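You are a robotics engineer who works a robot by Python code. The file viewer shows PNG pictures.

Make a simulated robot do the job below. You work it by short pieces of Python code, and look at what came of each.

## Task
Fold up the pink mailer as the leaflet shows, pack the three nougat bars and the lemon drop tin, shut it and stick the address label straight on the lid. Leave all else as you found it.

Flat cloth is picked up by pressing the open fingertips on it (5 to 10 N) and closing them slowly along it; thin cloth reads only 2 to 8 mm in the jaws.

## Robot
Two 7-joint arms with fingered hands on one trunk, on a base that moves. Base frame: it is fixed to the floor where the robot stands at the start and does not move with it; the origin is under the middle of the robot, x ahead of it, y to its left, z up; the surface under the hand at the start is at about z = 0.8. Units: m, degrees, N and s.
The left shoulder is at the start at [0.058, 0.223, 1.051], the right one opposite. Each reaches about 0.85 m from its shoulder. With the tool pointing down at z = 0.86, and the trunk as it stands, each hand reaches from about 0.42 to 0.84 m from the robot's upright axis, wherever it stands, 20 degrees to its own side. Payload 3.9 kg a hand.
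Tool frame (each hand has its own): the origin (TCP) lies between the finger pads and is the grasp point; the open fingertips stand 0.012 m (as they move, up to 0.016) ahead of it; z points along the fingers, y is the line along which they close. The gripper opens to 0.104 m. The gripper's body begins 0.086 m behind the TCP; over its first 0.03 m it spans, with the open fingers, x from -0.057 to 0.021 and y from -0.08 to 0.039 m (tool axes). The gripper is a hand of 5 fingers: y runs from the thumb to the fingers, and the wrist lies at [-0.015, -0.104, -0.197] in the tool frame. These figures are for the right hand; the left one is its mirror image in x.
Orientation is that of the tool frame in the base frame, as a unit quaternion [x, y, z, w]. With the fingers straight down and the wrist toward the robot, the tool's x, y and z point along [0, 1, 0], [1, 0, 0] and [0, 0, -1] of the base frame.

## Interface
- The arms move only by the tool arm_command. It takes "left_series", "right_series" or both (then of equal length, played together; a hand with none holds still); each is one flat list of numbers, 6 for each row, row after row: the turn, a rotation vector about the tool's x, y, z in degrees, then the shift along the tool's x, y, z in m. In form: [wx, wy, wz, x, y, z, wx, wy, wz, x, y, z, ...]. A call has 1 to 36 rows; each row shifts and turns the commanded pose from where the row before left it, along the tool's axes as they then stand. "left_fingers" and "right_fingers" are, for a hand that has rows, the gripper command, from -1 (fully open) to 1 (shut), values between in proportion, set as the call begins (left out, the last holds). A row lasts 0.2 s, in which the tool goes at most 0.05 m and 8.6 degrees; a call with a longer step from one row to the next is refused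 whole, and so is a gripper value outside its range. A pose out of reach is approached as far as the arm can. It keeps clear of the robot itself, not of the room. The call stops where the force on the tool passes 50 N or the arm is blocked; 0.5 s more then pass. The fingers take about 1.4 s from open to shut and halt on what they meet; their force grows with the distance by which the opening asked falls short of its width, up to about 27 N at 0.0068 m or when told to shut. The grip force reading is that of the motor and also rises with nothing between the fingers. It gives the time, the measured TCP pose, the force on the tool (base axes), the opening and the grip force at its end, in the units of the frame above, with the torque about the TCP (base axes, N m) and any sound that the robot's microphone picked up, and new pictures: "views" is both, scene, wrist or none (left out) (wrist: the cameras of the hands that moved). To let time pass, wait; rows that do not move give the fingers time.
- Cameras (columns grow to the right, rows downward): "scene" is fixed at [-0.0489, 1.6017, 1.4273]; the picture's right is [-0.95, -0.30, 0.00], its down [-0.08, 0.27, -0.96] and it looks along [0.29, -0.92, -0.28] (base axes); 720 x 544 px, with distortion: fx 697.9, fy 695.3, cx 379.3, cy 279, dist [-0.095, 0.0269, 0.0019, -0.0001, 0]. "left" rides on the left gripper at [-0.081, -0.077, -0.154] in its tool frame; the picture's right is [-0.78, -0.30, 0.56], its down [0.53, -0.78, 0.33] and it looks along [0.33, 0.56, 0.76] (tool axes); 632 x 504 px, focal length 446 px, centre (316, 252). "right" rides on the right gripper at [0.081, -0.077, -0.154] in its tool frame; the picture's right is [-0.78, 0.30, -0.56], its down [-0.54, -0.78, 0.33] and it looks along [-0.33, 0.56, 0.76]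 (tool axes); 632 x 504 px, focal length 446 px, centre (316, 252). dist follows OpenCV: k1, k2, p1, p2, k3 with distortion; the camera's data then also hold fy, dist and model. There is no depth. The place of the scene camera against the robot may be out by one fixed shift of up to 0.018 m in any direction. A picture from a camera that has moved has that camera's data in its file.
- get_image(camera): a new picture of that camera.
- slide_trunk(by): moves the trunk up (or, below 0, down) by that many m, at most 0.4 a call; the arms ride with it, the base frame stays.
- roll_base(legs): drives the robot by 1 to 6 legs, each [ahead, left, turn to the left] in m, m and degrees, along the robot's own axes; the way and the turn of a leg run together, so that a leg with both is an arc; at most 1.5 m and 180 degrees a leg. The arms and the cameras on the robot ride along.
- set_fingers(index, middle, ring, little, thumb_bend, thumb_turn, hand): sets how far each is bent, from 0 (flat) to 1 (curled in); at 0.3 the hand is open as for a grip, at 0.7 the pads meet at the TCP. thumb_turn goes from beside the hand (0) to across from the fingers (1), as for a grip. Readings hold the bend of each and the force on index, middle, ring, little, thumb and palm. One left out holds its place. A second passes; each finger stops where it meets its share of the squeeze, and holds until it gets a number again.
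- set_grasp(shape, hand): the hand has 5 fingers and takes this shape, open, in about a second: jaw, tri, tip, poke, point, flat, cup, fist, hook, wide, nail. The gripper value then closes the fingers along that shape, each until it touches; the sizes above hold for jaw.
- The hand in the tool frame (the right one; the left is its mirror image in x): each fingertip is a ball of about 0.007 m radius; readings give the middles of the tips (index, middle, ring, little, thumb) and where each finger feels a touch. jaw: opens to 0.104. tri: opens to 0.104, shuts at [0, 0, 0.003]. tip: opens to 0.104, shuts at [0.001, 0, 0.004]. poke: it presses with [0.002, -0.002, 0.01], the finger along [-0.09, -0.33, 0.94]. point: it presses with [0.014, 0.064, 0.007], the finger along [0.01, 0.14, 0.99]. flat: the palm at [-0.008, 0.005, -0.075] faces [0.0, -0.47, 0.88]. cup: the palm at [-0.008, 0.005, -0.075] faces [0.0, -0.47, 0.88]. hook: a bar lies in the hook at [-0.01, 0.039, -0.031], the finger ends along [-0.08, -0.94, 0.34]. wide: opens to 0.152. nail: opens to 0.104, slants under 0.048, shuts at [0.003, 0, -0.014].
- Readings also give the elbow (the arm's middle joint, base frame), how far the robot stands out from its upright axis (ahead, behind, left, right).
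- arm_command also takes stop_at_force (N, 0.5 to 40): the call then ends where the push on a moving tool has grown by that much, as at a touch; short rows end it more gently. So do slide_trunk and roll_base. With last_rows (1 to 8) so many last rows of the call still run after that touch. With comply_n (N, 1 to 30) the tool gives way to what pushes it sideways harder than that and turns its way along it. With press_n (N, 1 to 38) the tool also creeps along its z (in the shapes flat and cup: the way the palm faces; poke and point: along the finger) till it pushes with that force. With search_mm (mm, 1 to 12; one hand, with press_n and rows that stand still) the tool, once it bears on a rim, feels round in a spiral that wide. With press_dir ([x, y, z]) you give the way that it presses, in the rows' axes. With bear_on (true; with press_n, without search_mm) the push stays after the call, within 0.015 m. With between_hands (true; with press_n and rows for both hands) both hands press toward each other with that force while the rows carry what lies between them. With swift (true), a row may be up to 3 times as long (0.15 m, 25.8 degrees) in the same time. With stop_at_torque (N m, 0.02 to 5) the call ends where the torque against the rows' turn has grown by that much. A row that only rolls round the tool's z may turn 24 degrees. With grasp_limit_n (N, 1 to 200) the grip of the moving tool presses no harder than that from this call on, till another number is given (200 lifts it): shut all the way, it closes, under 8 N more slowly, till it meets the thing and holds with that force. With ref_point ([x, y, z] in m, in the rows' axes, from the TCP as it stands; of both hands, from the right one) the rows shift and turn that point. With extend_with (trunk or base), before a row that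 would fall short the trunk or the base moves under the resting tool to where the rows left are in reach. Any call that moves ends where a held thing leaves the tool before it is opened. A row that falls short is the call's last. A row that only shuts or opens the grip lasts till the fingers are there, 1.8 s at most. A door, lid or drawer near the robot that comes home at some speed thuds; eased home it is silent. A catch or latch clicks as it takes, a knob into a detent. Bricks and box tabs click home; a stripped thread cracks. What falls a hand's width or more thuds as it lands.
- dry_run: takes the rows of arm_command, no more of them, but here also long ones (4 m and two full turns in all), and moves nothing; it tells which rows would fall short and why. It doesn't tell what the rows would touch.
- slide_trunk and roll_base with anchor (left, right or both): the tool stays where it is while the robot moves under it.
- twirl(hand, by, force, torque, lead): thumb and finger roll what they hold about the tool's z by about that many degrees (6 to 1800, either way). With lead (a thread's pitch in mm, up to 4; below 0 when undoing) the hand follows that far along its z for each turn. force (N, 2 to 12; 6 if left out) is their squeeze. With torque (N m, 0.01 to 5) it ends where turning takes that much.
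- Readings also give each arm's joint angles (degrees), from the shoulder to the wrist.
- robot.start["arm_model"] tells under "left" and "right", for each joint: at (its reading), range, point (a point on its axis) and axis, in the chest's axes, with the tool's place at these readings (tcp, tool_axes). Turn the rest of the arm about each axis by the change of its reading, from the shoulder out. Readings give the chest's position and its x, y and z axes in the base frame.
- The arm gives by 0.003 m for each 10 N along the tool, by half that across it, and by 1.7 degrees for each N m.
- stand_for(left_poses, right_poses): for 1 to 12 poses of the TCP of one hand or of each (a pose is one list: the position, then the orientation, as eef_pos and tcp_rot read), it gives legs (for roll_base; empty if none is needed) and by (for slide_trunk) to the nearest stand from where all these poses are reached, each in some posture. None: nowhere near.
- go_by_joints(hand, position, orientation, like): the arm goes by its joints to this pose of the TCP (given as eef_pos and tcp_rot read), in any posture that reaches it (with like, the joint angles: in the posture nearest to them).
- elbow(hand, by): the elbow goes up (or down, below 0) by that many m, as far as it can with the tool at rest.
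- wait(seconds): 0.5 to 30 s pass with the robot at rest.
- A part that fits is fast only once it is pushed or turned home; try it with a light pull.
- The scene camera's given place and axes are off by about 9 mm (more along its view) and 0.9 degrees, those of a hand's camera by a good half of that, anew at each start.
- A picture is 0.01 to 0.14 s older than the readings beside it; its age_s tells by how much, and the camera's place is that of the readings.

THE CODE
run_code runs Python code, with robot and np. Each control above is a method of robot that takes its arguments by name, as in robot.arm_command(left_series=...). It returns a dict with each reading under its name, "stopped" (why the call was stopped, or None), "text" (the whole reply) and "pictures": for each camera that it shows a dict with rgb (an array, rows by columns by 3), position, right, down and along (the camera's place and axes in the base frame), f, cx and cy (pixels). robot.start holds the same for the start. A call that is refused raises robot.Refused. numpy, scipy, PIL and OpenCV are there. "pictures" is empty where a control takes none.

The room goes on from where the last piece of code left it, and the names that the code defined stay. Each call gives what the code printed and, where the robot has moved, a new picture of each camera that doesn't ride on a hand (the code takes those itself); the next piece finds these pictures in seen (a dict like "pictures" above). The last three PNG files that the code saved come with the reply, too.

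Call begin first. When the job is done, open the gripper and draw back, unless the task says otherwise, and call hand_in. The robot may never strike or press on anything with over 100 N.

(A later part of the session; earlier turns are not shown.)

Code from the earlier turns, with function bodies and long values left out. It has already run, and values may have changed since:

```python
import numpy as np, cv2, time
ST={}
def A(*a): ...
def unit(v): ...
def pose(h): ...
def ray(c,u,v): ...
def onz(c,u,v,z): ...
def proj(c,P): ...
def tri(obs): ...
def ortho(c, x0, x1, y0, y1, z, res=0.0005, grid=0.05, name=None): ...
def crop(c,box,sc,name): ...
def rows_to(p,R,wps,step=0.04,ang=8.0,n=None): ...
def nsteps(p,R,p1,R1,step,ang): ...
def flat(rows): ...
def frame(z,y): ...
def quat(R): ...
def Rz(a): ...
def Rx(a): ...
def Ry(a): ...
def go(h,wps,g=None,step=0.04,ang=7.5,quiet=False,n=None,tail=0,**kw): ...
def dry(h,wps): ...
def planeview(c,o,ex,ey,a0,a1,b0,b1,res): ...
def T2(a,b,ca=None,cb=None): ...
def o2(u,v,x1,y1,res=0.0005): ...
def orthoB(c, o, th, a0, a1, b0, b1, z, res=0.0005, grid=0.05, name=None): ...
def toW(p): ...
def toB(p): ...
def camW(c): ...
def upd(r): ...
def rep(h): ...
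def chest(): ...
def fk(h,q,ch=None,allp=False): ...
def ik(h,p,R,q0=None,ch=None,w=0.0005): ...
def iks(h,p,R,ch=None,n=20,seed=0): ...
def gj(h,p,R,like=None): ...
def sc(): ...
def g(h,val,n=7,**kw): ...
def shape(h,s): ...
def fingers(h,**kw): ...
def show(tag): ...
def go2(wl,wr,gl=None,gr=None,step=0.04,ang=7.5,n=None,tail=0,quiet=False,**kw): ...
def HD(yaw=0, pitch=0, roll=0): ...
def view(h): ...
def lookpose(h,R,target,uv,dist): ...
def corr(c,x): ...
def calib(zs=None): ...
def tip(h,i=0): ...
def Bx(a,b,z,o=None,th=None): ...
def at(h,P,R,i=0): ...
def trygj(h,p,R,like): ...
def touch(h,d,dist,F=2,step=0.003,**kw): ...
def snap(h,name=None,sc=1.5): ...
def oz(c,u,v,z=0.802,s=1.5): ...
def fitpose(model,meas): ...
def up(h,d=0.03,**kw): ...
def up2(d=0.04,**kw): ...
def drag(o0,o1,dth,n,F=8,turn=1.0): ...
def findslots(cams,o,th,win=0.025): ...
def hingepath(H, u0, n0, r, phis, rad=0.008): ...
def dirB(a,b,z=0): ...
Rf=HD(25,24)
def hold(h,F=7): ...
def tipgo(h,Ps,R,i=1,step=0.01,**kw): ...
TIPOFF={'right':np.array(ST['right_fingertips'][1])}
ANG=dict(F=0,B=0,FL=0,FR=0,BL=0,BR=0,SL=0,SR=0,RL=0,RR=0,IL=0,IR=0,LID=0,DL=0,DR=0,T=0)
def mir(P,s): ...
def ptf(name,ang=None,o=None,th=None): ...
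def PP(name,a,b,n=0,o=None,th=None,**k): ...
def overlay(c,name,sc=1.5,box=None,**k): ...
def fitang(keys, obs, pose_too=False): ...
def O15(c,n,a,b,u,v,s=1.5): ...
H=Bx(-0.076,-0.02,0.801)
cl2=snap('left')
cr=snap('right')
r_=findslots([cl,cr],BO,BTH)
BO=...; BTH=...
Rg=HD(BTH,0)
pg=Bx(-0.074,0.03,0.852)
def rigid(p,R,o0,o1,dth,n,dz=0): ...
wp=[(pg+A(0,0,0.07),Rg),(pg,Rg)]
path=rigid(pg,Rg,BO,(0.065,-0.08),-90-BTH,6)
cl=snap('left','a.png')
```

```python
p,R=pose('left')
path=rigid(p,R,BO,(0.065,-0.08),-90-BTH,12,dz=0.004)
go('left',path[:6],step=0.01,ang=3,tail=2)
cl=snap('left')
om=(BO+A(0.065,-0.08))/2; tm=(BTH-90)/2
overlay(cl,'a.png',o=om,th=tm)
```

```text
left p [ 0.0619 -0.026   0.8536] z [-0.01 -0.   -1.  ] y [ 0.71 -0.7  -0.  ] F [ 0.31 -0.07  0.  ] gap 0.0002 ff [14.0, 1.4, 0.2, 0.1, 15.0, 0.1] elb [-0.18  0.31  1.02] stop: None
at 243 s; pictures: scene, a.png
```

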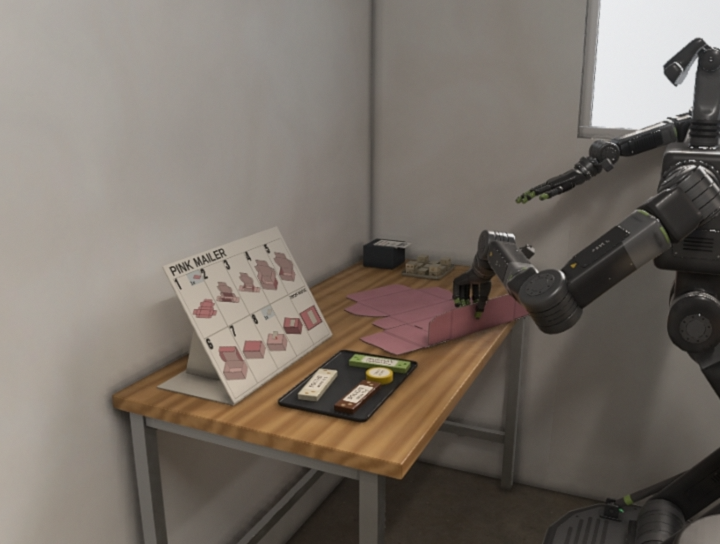

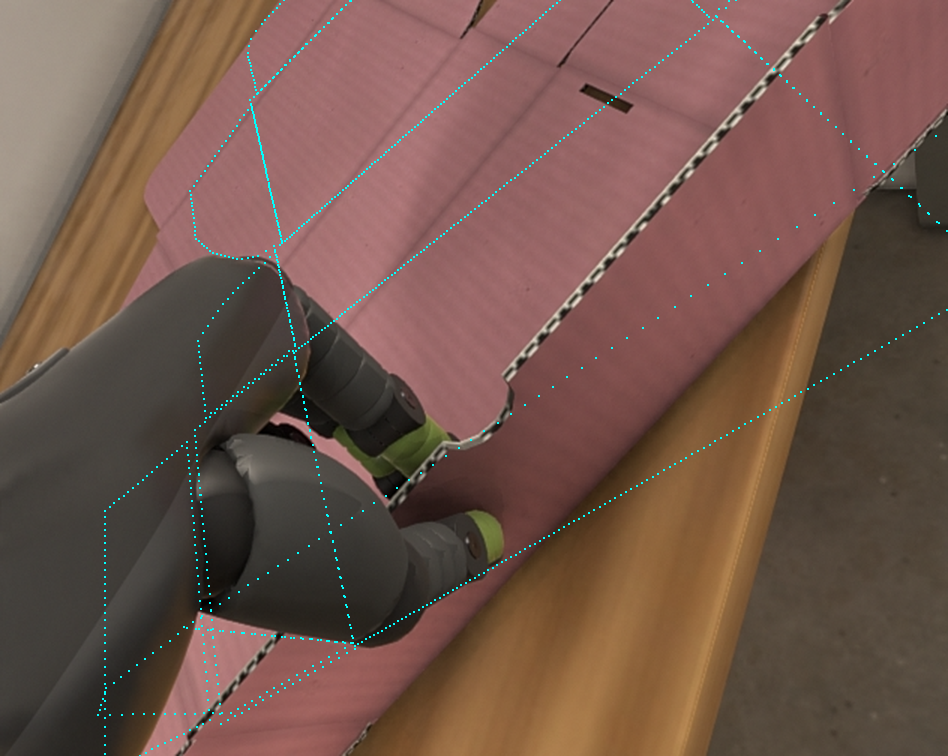

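```python
obs=[O15(cl,'base',.0402,-.115,606,99),O15(cl,'base',.077,-.121,561,66),O15(cl,'F',-.153,.0125,444,446),O15(cl,'F',-.153,-.0125,507,378),O15(cl,'B',.155,-.114,464,36)]
BO=om;BTH=-28
x=fitang(['F'],obs,True); BO=x[1:3]/1000; BTH=x[3]
p,R=pose('left')
path=rigid(p,R,BO,(0.07,-0.08),-90-BTH,10)
print(path[-1][0],dry('left',path).split('\n')[0])
```

```text
{'F': np.float64(90.1)} [116.5702 -81.7397 -26.8316] res [-0.7  1.4  0.5 -0.4 -0.4  1.6  0.5 -1.8 -0.1 -0.8]
[ 0.0951 -0.006   0.8536] every row is in reach
at 243 s; pictures: scene
```

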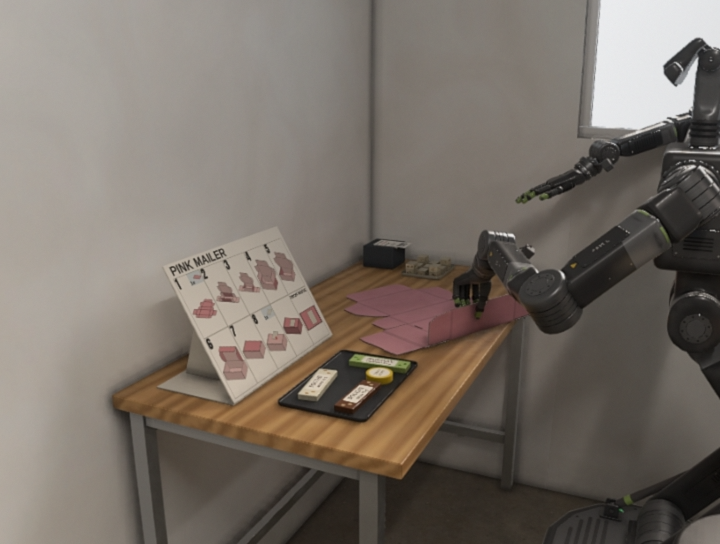

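```python
go('left',path[:5],step=0.01,ang=3,tail=1)
S=sc(); crop(S,(300,230,580,380),4,'b.png')
go('left',path[5:],step=0.01,ang=3,tail=2)
cl=snap('left'); BO=A(0.07,-0.08); BTH=-90
overlay(cl,'a.png'); print(ST['left_joint angles'])
```

```text
left p [ 0.0753 -0.0056  0.854 ] z [-0.  0. -1.] y [ 0.24 -0.97 -0.  ] F [ 0.22 -0.18 -0.2 ] gap 0.0002 ff [11.7, 1.1, 2.6, 0.1, 15.5, 0.0] elb [-0.15  0.31  1.04] stop: None
left p [ 0.0941 -0.0054  0.8531] z [-0.01 -0.   -1.  ] y [-0.3  -0.95  0.  ] F [ 0.58 -0.74  0.3 ] gap 0.0002 ff [12.3, 0.6, 4.1, 0.1, 16.6, 0.0] elb [-0.12  0.25  1.06] stop: None
[61.4, 16.6, -61.7, 58.6, 92.5, -80.2, -76.2]
at 249 s; pictures: scene, b.png, a.png
```

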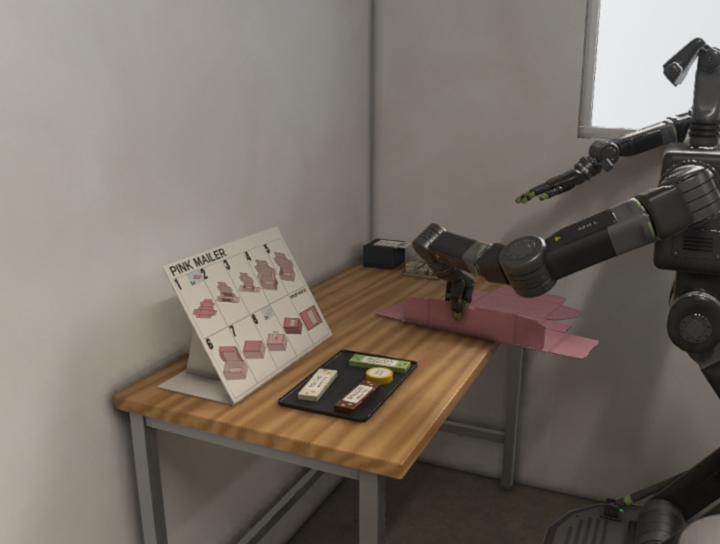

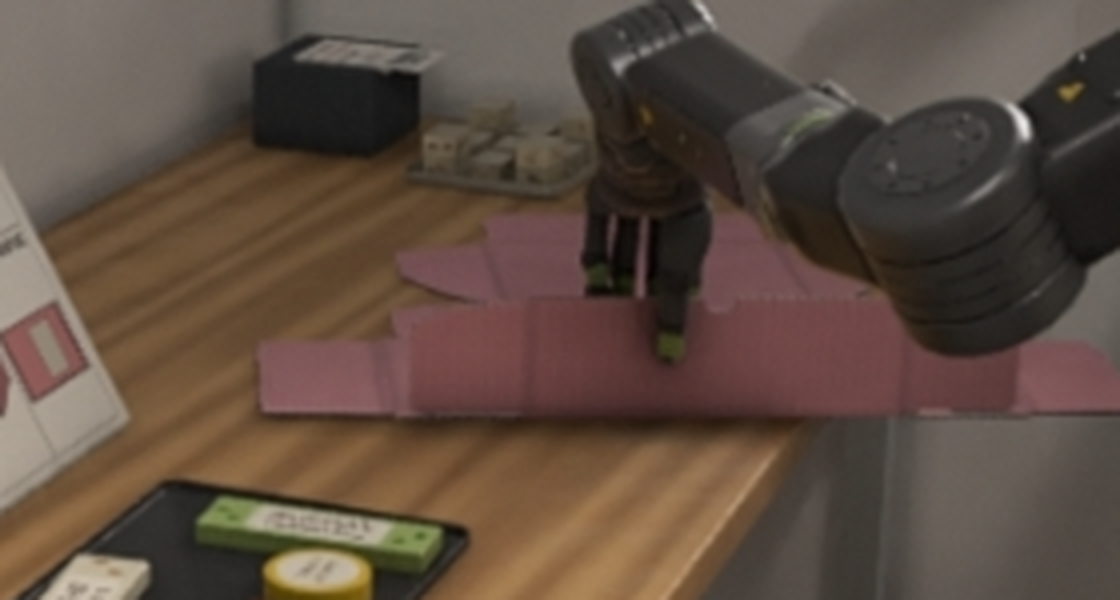

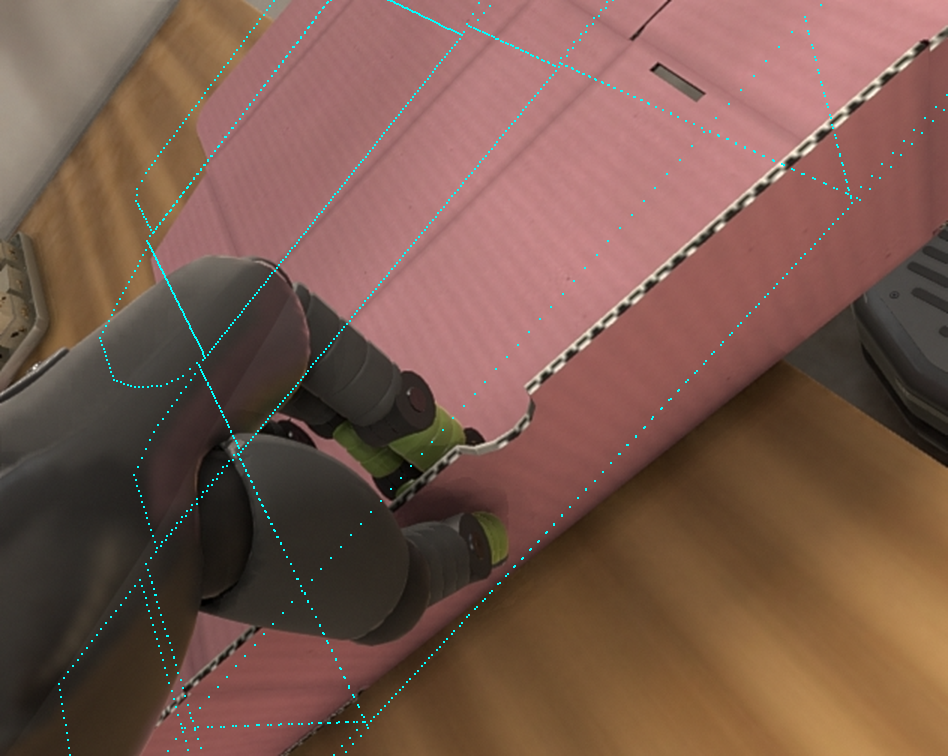

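```python
obs=[O15(cl,'base',.0402,-.115,678,82),O15(cl,'base',.077,-.121,633,38),O15(cl,'F',-.153,.0125,459,451),O15(cl,'F',-.153,-.0125,528,387),O15(cl,'F',-.153,-.120,927,43)]
BTH=-98
x=fitang(['F'],obs,True); BO=x[1:3]/1000; BTH=x[3]
p,R=pose('left')
path=rigid(p,R,BO,(0.07,-0.08),-88-BTH,4,dz=-0.004)
go('left',path,step=0.005,ang=2,tail=2)
cl=snap('left'); BO=A(0.07,-0.08); BTH=-88
overlay(cl,'a.png')
```

```text
{'F': np.float64(90.1)} [ 55.5553 -71.9806 -98.5622] res [-0.9  0.1  1.7 -1.2 -2.   1.3  2.1  0.1 -0.9 -0.9]
left p [ 0.0957 -0.0067  0.8505] z [-0.01  0.   -1.  ] y [-0.13 -0.99 -0.  ] F [0.5  0.05 2.5 ] gap 0.0002 ff [8.2, 1.3, 7.6, 0.1, 16.6, 0.1] elb [-0.13  0.27  1.06] stop: None
at 252 s; pictures: scene, a.png
```

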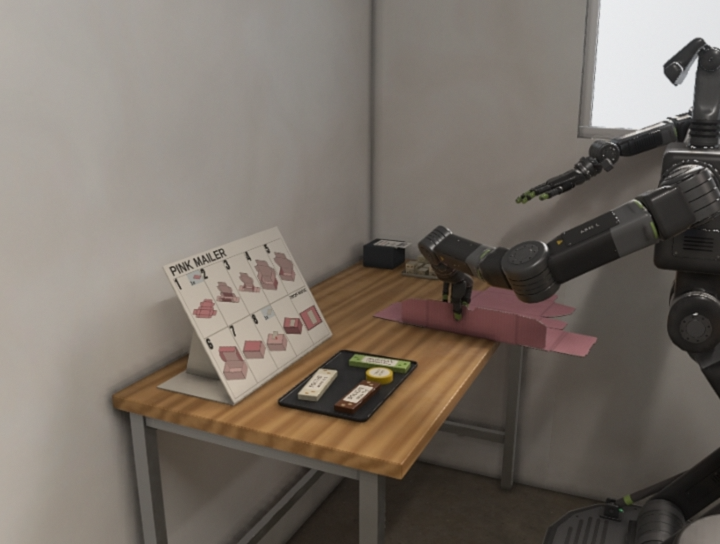

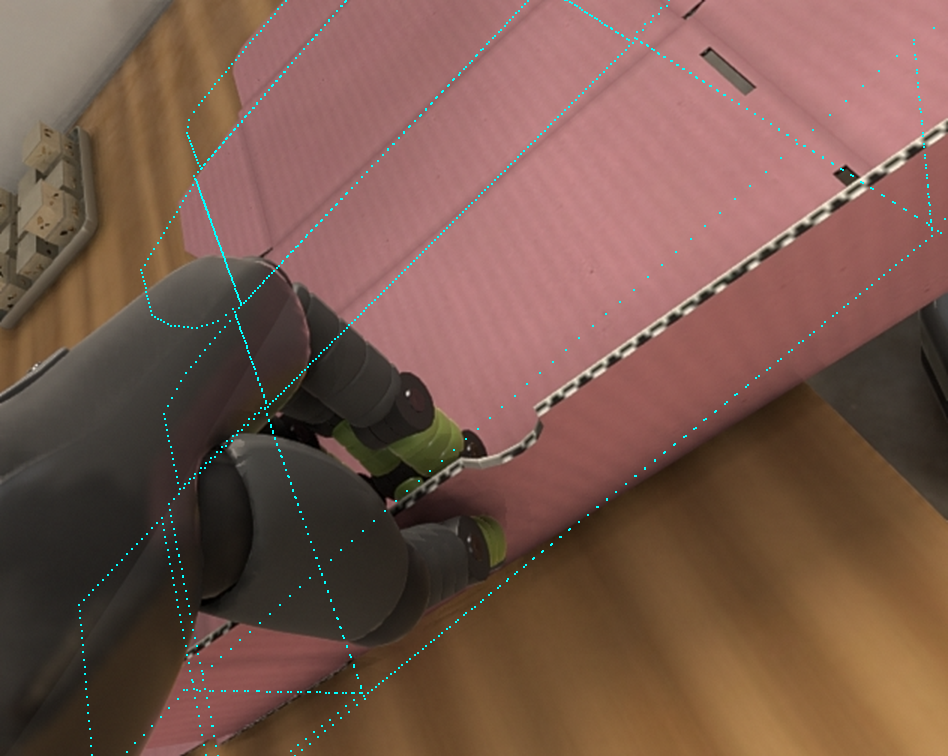

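```python
p,R=pose('left')
go('left',(p+A(0.002,0,0.002),Rz(10)@R),step=0.005,ang=2,tail=2)
g('left',0.0,5)
up('left',0.12,quiet=True)
go('left',(A(0.0,0.08,1.03),HD(-45,5)),quiet=True)
cl=snap('left');
r_=findslots([cl],(0.067,-0.078),-89)
if r_: BO,BTH=r_
ANG['F']=90.5
overlay(cl,'a.png')
```

```text
left p [ 0.0991 -0.0076  0.8525] z [-0.01 -0.   -1.  ] y [ 0.05 -1.    0.  ] F [-0.63 -0.67 -1.5 ] gap 0.0002 ff [12.4, 0.6, 4.3, 0.1, 17.2, 0.0] elb [-0.13  0.28  1.05] stop: None
3 slots
fit [ 0.0758 -0.0857] -83.36 res 0.0008
at 259 s; pictures: scene, a.png
```

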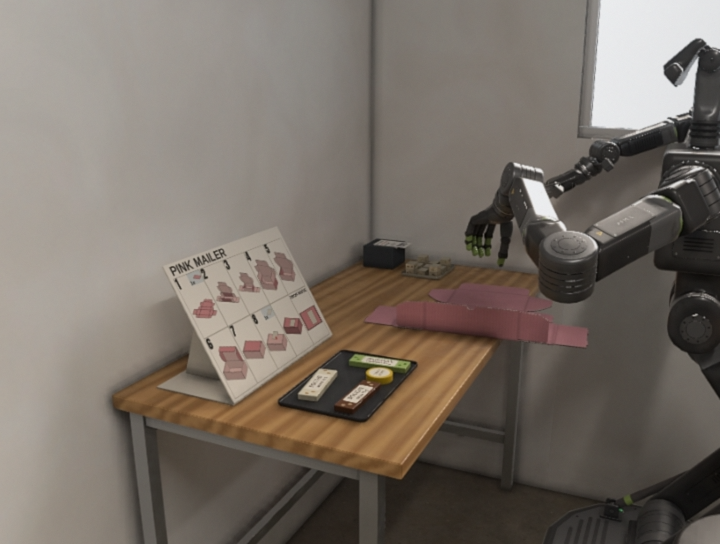

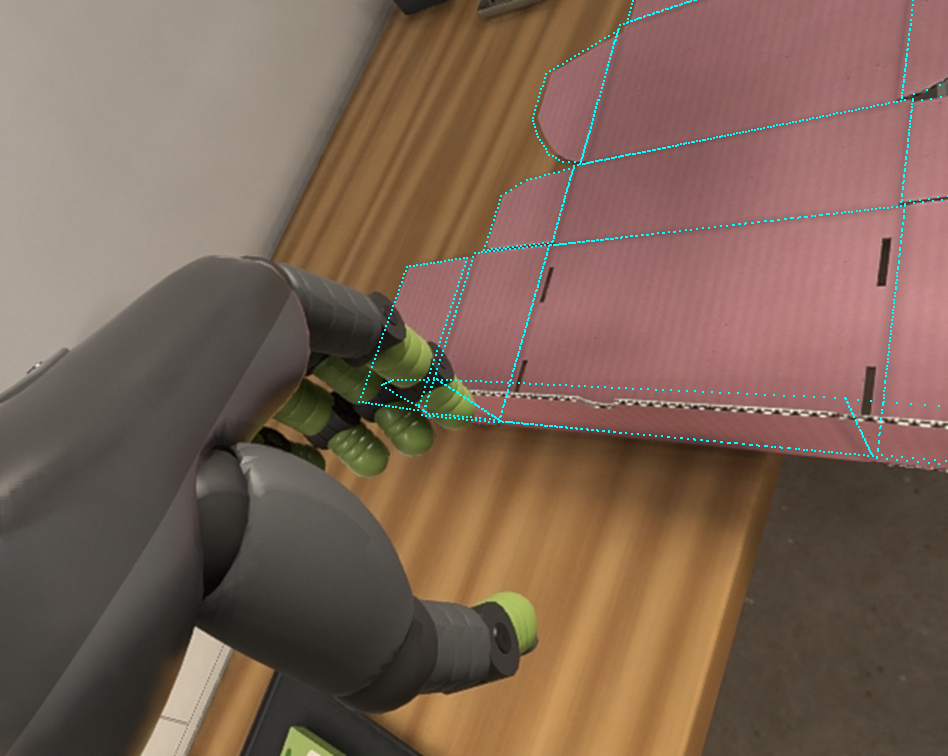

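```python
shape('left','flat')
for tb,tt in[(0,0),(0.7,0),(1,0),(0.7,0.25),(0.4,0.3),(1,0.3),(0.7,0.5),(0.3,0.5)]:
    fingers('left',index=0,middle=0,ring=0,little=0,thumb_bend=tb,thumb_turn=tt); print(tb,tt,ST['left_bend'],ST['left_fingertips'][4],ST['left_fingertips'][0])
```

```text
0 0 [0.0, 0.0, 0.0, 0.0, 0.33, 0.06] [-0.1011, 0.0006, -0.0655] [-0.0119, 0.0977, -0.0255]
0.7 0 [0.0, 0.0, 0.0, 0.0, 0.34, 0.07] [-0.0975, 0.0077, -0.0638] [-0.0119, 0.0977, -0.0255]
1 0 [0.0, 0.0, 0.0, 0.0, 0.85, 0.19] [-0.0709, 0.0377, -0.0549] [-0.0119, 0.0977, -0.0255]
0.7 0.25 [0.0, 0.0, 0.0, 0.0, 0.77, 0.25] [-0.0774, 0.0066, -0.034] [-0.0119, 0.0977, -0.0255]
0.4 0.3 [0.0, 0.0, 0.0, 0.0, 0.37, 0.27] [-0.0889, -0.0317, -0.0384] [-0.0119, 0.0977, -0.0255]
1 0.3 [0.0, 0.0, 0.0, 0.0, 0.9, 0.28] [-0.0524, 0.0265, -0.0369] [-0.0119, 0.0977, -0.0255]
0.7 0.5 [0.0, 0.0, 0.0, 0.0, 0.78, 0.29] [-0.0698, -0.0025, -0.0214] [-0.0119, 0.0977, -0.0255]
0.3 0.5 [0.0, 0.0, 0.0, 0.0, 0.34, 0.43] [-0.0745, -0.0533, -0.0233] [-0.0119, 0.0977, -0.0255]
at 271 s; pictures: scene
```

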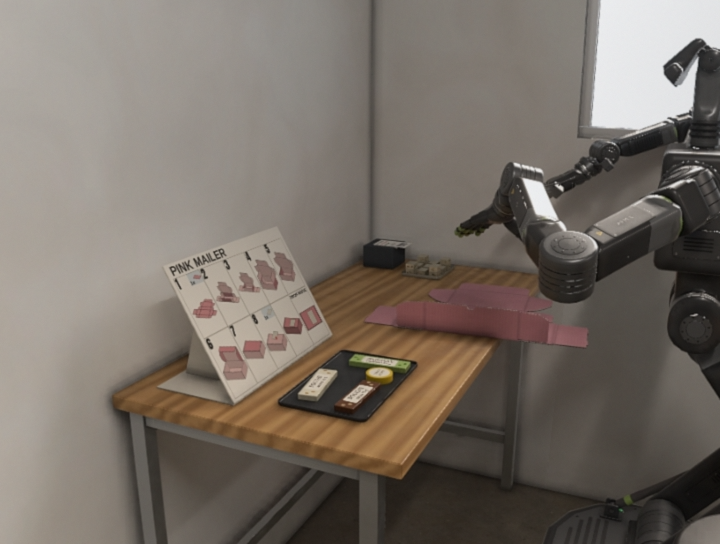

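```python
shape('left','flat'); g('left',-1,3)
TIPOFF['left']=np.array(ST['left_fingertips'][1]); print(ST['left_fingertips'])
Rh=HD(BTH,-6.6)
wl=[at('left',Bx(0.025,-0.02,0.93),Rh,1),at('left',Bx(0.025,-0.02,0.822),Rh,1)]
print(dry('left',wl).split('\n')[0])
Rf=HD(15,26)
Pn=Bx(0.165,-0.106,0.786); print(Pn)
wr=[at('right',Pn+A(-0.09,-0.05,0.06),Rf,1),at('right',Pn+A(-0.09,-0.02,-0.02),Rf,1),at('right',Pn+A(-0.01,0,-0.018),Rf,1),at('right',Pn+A(0,0,0.05),Rf,1),at('right',Bx(0.14,-0.04,0.835),HD(70,24),1),at('right',Bx(0.04,-0.04,0.855),HD(70,24),1)]
print(dry('right',wr).split('\n')[0])
```

```text
[[-0.0119, 0.0977, -0.0255], [0.0105, 0.1062, -0.0194], [0.0321, 0.0976, -0.0241], [0.0549, 0.0768, -0.0372], [-0.0395, 0.0569, -0.0468]]
every row is in reach
[-0.0104 -0.2619  0.786 ]
every row is in reach
at 272 s; pictures: scene
```

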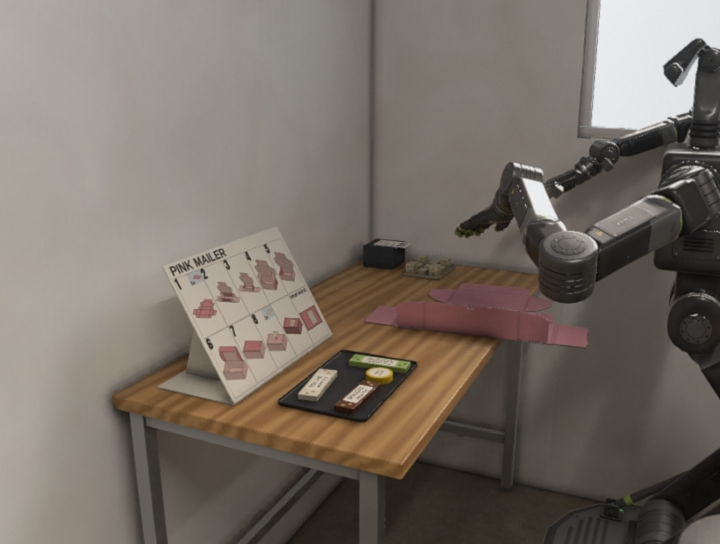

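```python
go('left',wl[:1],quiet=True); fingers('left',index=0.07,ring=0.07); print(ST['left_fingertips'])
go('left',wl[1:],step=0.02,stop_at_force=3)
print([tip('left',i) for i in range(5)])
def hold(h,F=7):
    touch(h,[0,0,-1],0.04,F=2,quiet=True)
    d=pose(h)[1].T@A(0,0,-1)
    r=upd(robot.arm_command(**{h+'_series':[0.0]*6*6},press_n=F,bear_on=True,press_dir=[float(x) for x in d])); rep(h); return r
hold('left',11); print([tip('left',i) for i in range(5)],ST['left_shape'])
go('right',wr[:2],tail=1)
tipgo('right',A(-0.014,-0.262,0.768),Rf,stop_at_force=3,tail=1); print([tip('right',i) for i in range(5)])
cl=snap('left');overlay(cl,'a.png');cr=snap('right','b.png')
```

```text
[[-0.0101, 0.0892, -0.0169], [0.0105, 0.1062, -0.0194], [0.0314, 0.0957, -0.0212], [0.0549, 0.0768, -0.0372], [-0.0395, 0.0569, -0.0468]]
left p [ 0.0346 -0.0035  0.8154] z [-0.02  0.11 -0.99] y [ 0.11 -0.99 -0.12] F [ 0.15 -0.49  0.7 ] gap 0.0387 ff [0.1, 0.0, 0.0, 0.0, 0.0, 0.1] elb [-0.16  0.31  1.04] stop: None
[array([ 0.035 , -0.0946,  0.8219]), array([ 0.0574, -0.1094,  0.8223]), array([ 0.0777, -0.0979,  0.826 ]), array([ 0.0985, -0.0773,  0.8431]), array([ 0.0027, -0.0695,  0.8555])]
left p [ 0.0362 -0.0059  0.8014] z [-0.01  0.1  -1.  ] y [ 0.11 -0.99 -0.1 ] F [0.65 2.29 9.2 ] gap 0.0387 ff [5.5, 0.7, 0.1, 0.0, 2.3, 0.0] elb [-0.16  0.3   1.03] stop: None
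[array([ 0.0355, -0.096 ,  0.8079]), array([ 0.0589, -0.1116,  0.8103]), array([ 0.0793, -0.1001,  0.8138]), array([ 0.1   , -0.0792,  0.8307]), array([ 0.0041, -0.0712,  0.8426])] fingers
right p [-0.1844 -0.2941  0.7008] z [ 0.42  0.11 -0.9 ] y [0.87 0.23 0.44] F [ 0.04 -0.4  -0.8 ] gap 0.0962 ff [0.1, 0.0, 0.1, 0.0, 0.0, 0.1] elb [-0.31 -0.55  1.06] stop: None
right p [-0.1002 -0.2743  0.7046] z [ 0.42  0.11 -0.9 ] y [0.87 0.23 0.44] F [ 0.14 -1.29 -0.5 ] gap 0.0962 ff [0.1, 0.0, 0.1, 0.0, 0.1, 0.0] elb [-0.28 -0.54  1.06] stop: None
[array([-0.0298, -0.2429,  0.7694]), array([-0.0143, -0.2625,  0.7691]), array([-0.0176, -0.2852,  0.7694]), array([-0.0346, -0.3142,  0.7703]), array([-0.081 , -0.2272,  0.7716])]
at 290 s; pictures: scene, a.png, b.png
```

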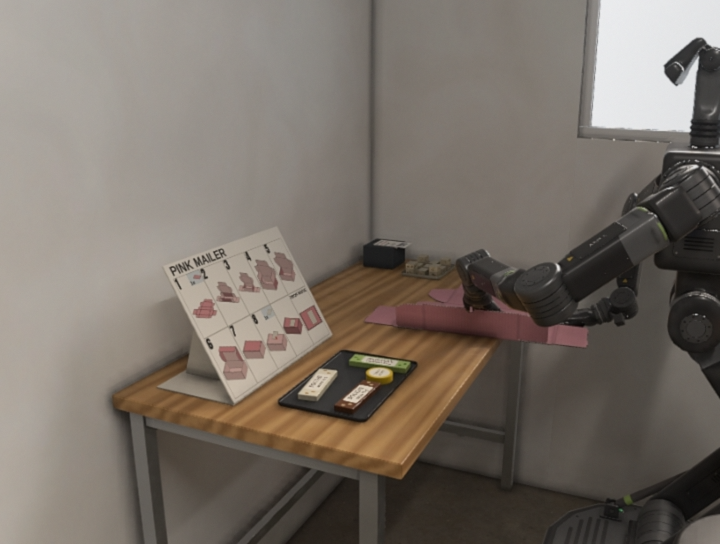

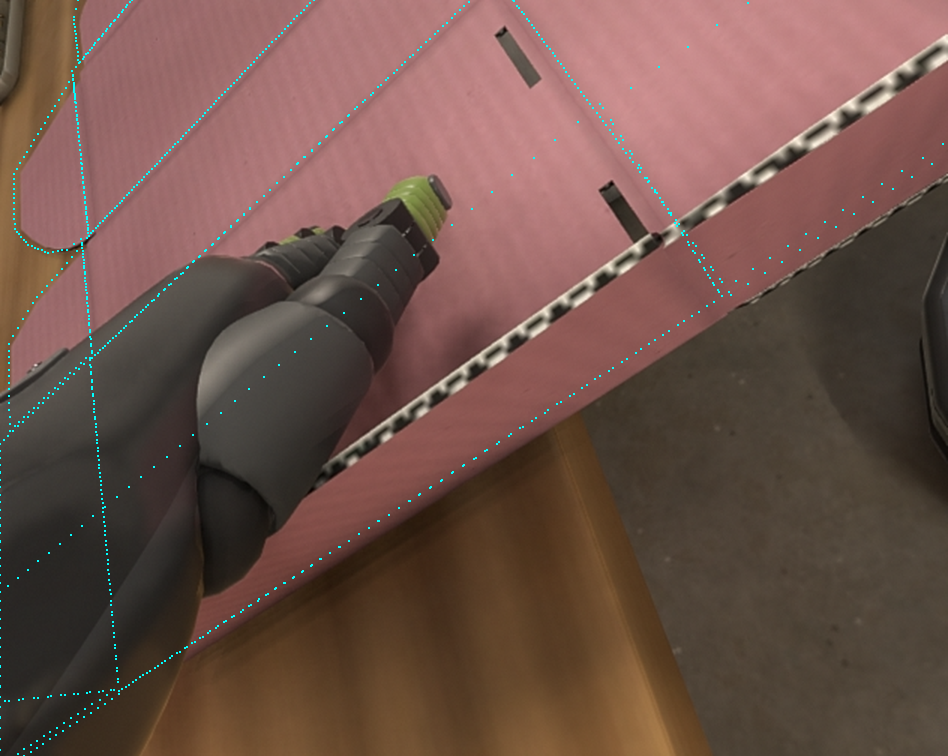

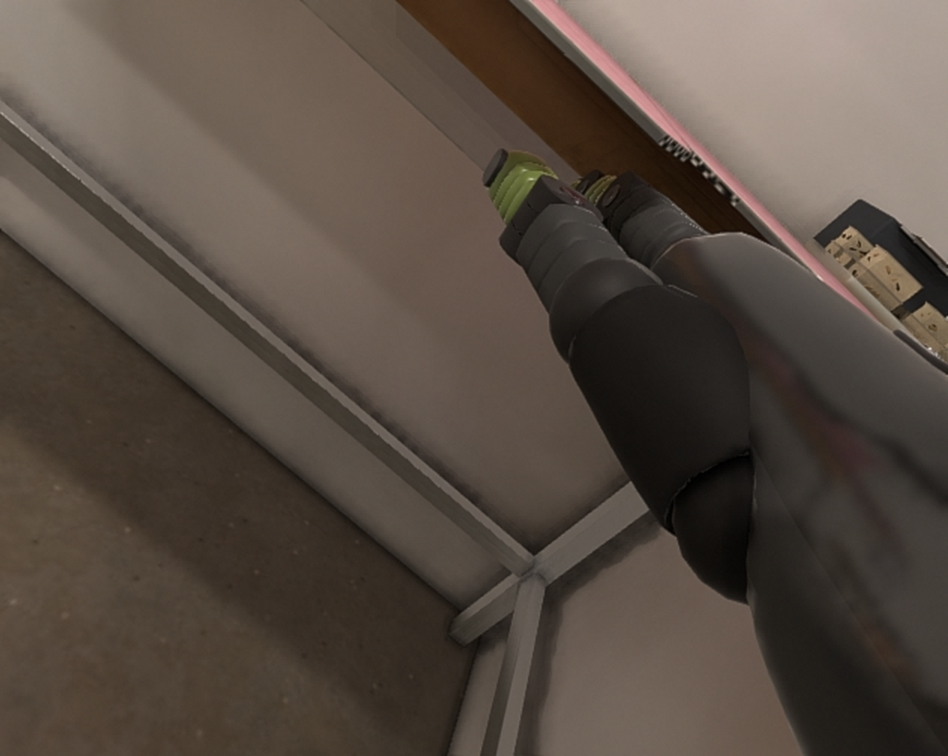

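```python
tipgo('right',A(-0.014,-0.262,0.825),Rf,step=0.006,stop_at_force=7,tail=1); print(tip('right',1),ST['left_ft_force'])
if not ST['stopped']:
    tipgo('right',[A(0.0,-0.258,0.83),A(0.025,-0.25,0.835)],Rf,step=0.006,stop_at_force=7,tail=1); print(tip('right',1),ST['left_ft_force'])
cl=snap('left');overlay(cl,'a.png',B=25);cr=snap('right','b.png')
S=sc(); crop(S,(340,220,640,380),4,'c.png')
```

```text
right p [-0.1035 -0.2746  0.7599] z [ 0.41  0.11 -0.9 ] y [0.87 0.23 0.43] F [-0.6  -0.07 -4.  ] gap 0.0 ff [1.7, 1.8, 0.0, 0.0, 0.6, 0.0] elb [-0.29 -0.56  1.1 ] stop: None
[-0.015  -0.264   0.8251] [-0.35 -0.44 10.2 ]
right p [-0.06   -0.2643  0.7717] z [ 0.42  0.11 -0.9 ] y [0.87 0.22 0.44] F [-0.69 -2.89 -3.7 ] gap 0.0 ff [4.0, 0.0, 0.0, 0.0, 0.9, 0.0] elb [-0.27 -0.56  1.09] stop: stopped in row 10 (left hand): the held thing left the tool; the commanded pose is now the measured one
[ 0.0269 -0.253   0.8354] [ 3.41  2.79 11.3 ]
at 296 s; pictures: scene, a.png, b.png, c.png
```

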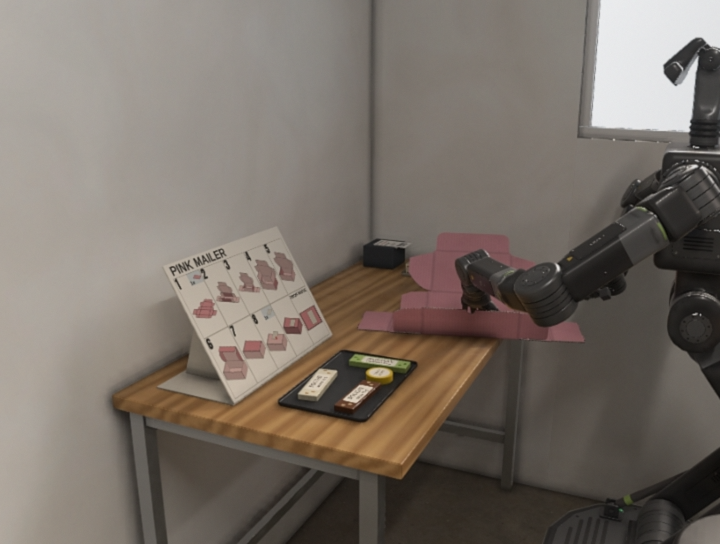

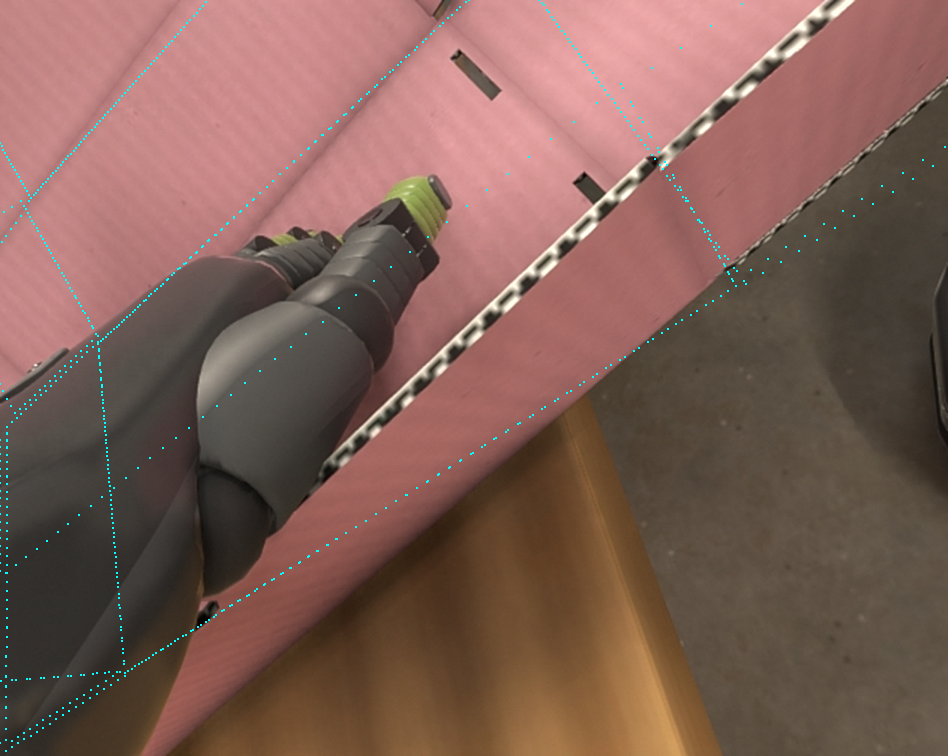

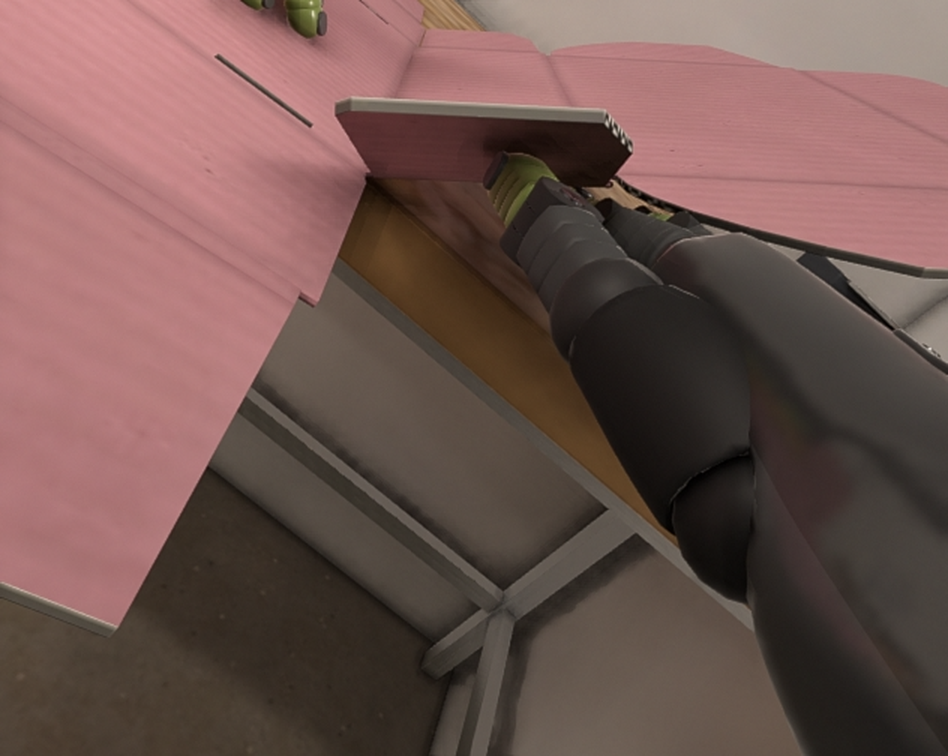

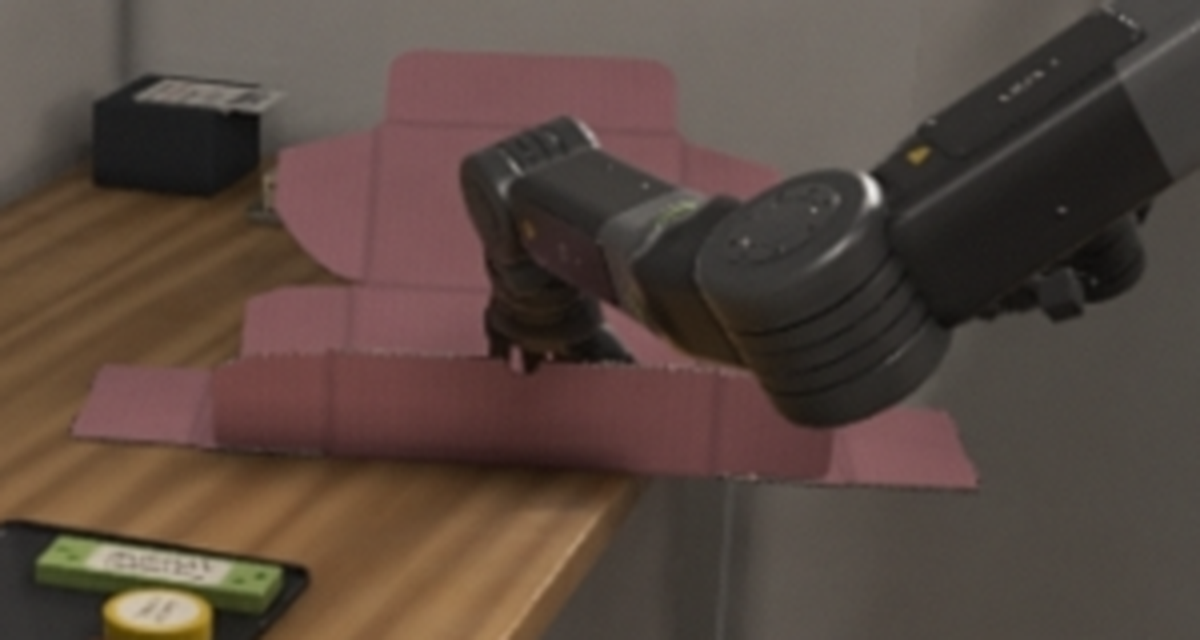

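```python
fingers('left',middle=0.07,ring=0.14); rep('left'); print([tip('left',i) for i in range(3)])
def bear(h,F):
    d=pose(h)[1].T@A(0,0,-1)
    r=upd(robot.arm_command(**{h+'_series':[0.0]*6*6},press_n=F,bear_on=True,press_dir=[float(x) for x in d])); rep(h); return r
bear('left',13); print([tip('left',i) for i in range(3)])
cl=snap('left')
obs=[O15(cl,'base',.0402,-.115,476,74),O15(cl,'base',.077,-.121,436,17),O15(cl,'F',-.153,-.120,657,163),O15(cl,'base',-.0245,-.115,579,177),O15(cl,'base',-.077,-.121,727,270)]
x=fitang(['F'],obs,True); BO=x[1:3]/1000; BTH=x[3]; ANG['F']=x[0]; ANG['B']=28
overlay(cl,'a.png')
def inB(P): return Rz(BTH).T@(np.array(P)-A(BO[0],BO[1],0.801))
print([inB(tip('left',i)) for i in range(3)],[inB(tip('right',i)) for i in range(5)])
```

```text
left p [ 0.0394 -0.0072  0.7973] z [ 0.01  0.07 -1.  ] y [ 0.13 -0.99 -0.07] F [ 4.74  1.73 12.7 ] gap 0.0421 ff [5.3, 3.5, 3.7, 0.1, 0.1, 0.0] elb [-0.17  0.31  1.03] stop: None
[array([ 0.0457, -0.096 ,  0.8059]), array([ 0.066 , -0.1093,  0.8072]), array([ 0.0825, -0.0929,  0.806 ])]
left p [ 0.0389 -0.0071  0.7973] z [ 0.    0.07 -1.  ] y [ 0.13 -0.99 -0.07] F [ 2.88  2.13 13.2 ] gap 0.0412 ff [5.0, 3.8, 3.2, 0.0, 0.9, 0.1] elb [-0.17  0.31  1.03] stop: None
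[array([ 0.0426, -0.0977,  0.8086]), array([ 0.0648, -0.1113,  0.8074]), array([ 0.0809, -0.0942,  0.8064])]
{'F': np.float64(75.3)} [ 88.4075 -72.7193 -73.9237] res [ 1.   1.8  4.9  1.3  3.3 -3.5  0.4  0.9 -9.1  3.6]
[array([ 0.0114, -0.0509,  0.0076]), array([ 0.0306, -0.0334,  0.0064]), array([ 0.0186, -0.0131,  0.0054])] [array([ 0.1333, -0.1219,  0.0334]), array([ 0.1547, -0.1107,  0.0351]), array([ 0.1771, -0.1214,  0.0349]), array([ 0.1995, -0.146 ,  0.0365]), array([ 0.1028, -0.1653,  0.0379])]
at 300 s; pictures: scene, a.png
```

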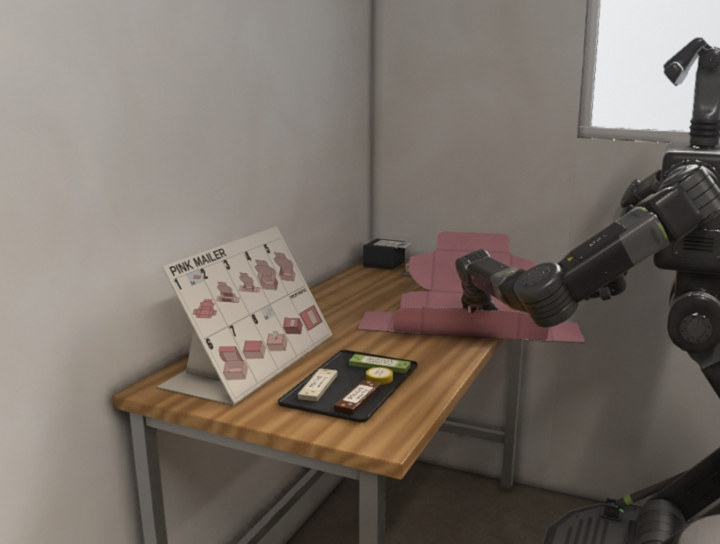

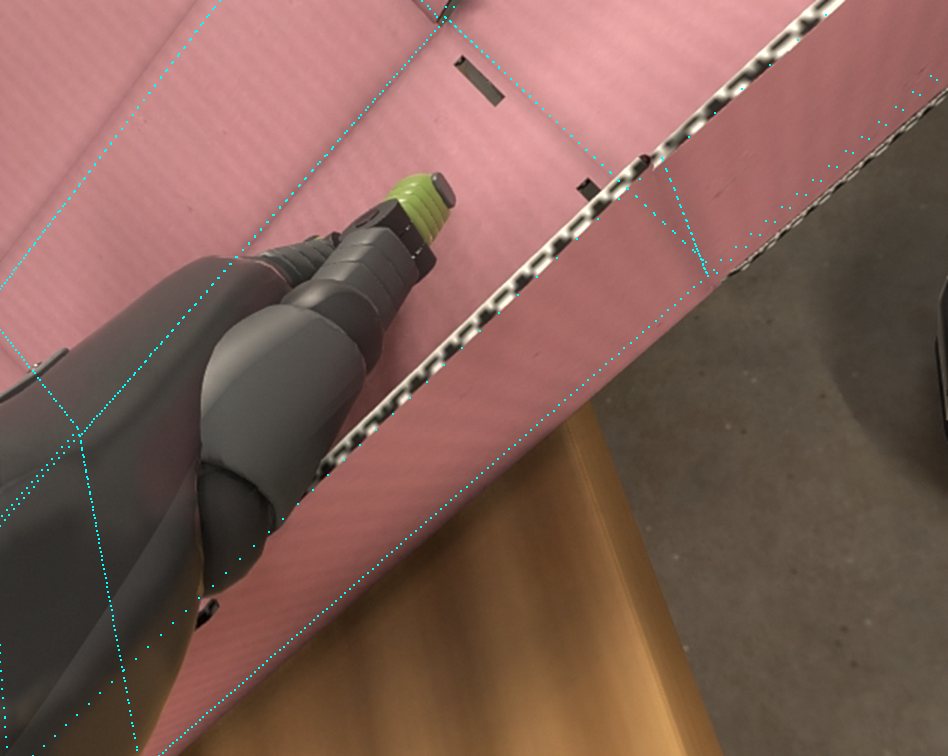

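```python
HB=Bx(0.076,-0.045,0.801)
Ps=[Bx(0.165,-0.085,0.824),Bx(0.15,-0.055,0.826)]+hingepath(HB,dirB(1,0),A(0,0,1),0.066,[35,48])
Rs=[HD(42,26),HD(58,26),HD(70,26),HD(80,25)]
print(dry('right',[(P-R@TIPOFF['right'],R) for P,R in zip(Ps,Rs)]).split('\n')[0])
tipgo('right',Ps[:2],Rs[:2],step=0.006,ang=4,stop_at_force=8,tail=1); print(ST['left_ft_force'],ST['left_finger forces'],ST['right_joint angles'])
cl=snap('left');overlay(cl,'a.png')
if not ST['stopped']:
    tipgo('right',Ps[2:],Rs[2:],step=0.006,ang=4,stop_at_force=8,tail=1); print(ST['left_ft_force'],ST['left_finger forces'],ST['right_joint angles'])
cl=snap('left');overlay(cl,'b.png',B=48);cr=snap('right','c.png')
```

```text
every row is in reach
right p [ 0.022  -0.2989  0.7644] z [ 0.23  0.37 -0.9 ] y [0.48 0.76 0.43] F [ 0.18  0.22 -1.8 ] gap 0.0001 ff [0.7, 0.5, 0.0, 0.0, 0.0, 0.1] elb [-0.34 -0.51  0.99] stop: None
[ 2.59  2.1  14.  ] [5.0, 3.8, 3.9, 0.0, 1.2, 0.1] [9.5, 48.0, -26.7, 84.2, -65.4, 42.6, 97.2]
right p [ 0.0559 -0.2917  0.7815] z [ 0.08  0.41 -0.91] y [0.15 0.9  0.42] F [ 0.1  -2.71 -4.9 ] gap 0.096 ff [4.2, 0.0, 0.0, 0.0, 0.1, 0.0] elb [-0.25 -0.48  1.  ] stop: None
[ 1.98  2.13 14.2 ] [5.2, 4.0, 3.9, 0.0, 1.0, 0.0] [31.1, 40.5, -34.5, 62.6, -66.1, 70.8, 85.0]
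at 308 s; pictures: scene, a.png, b.png, c.png
```

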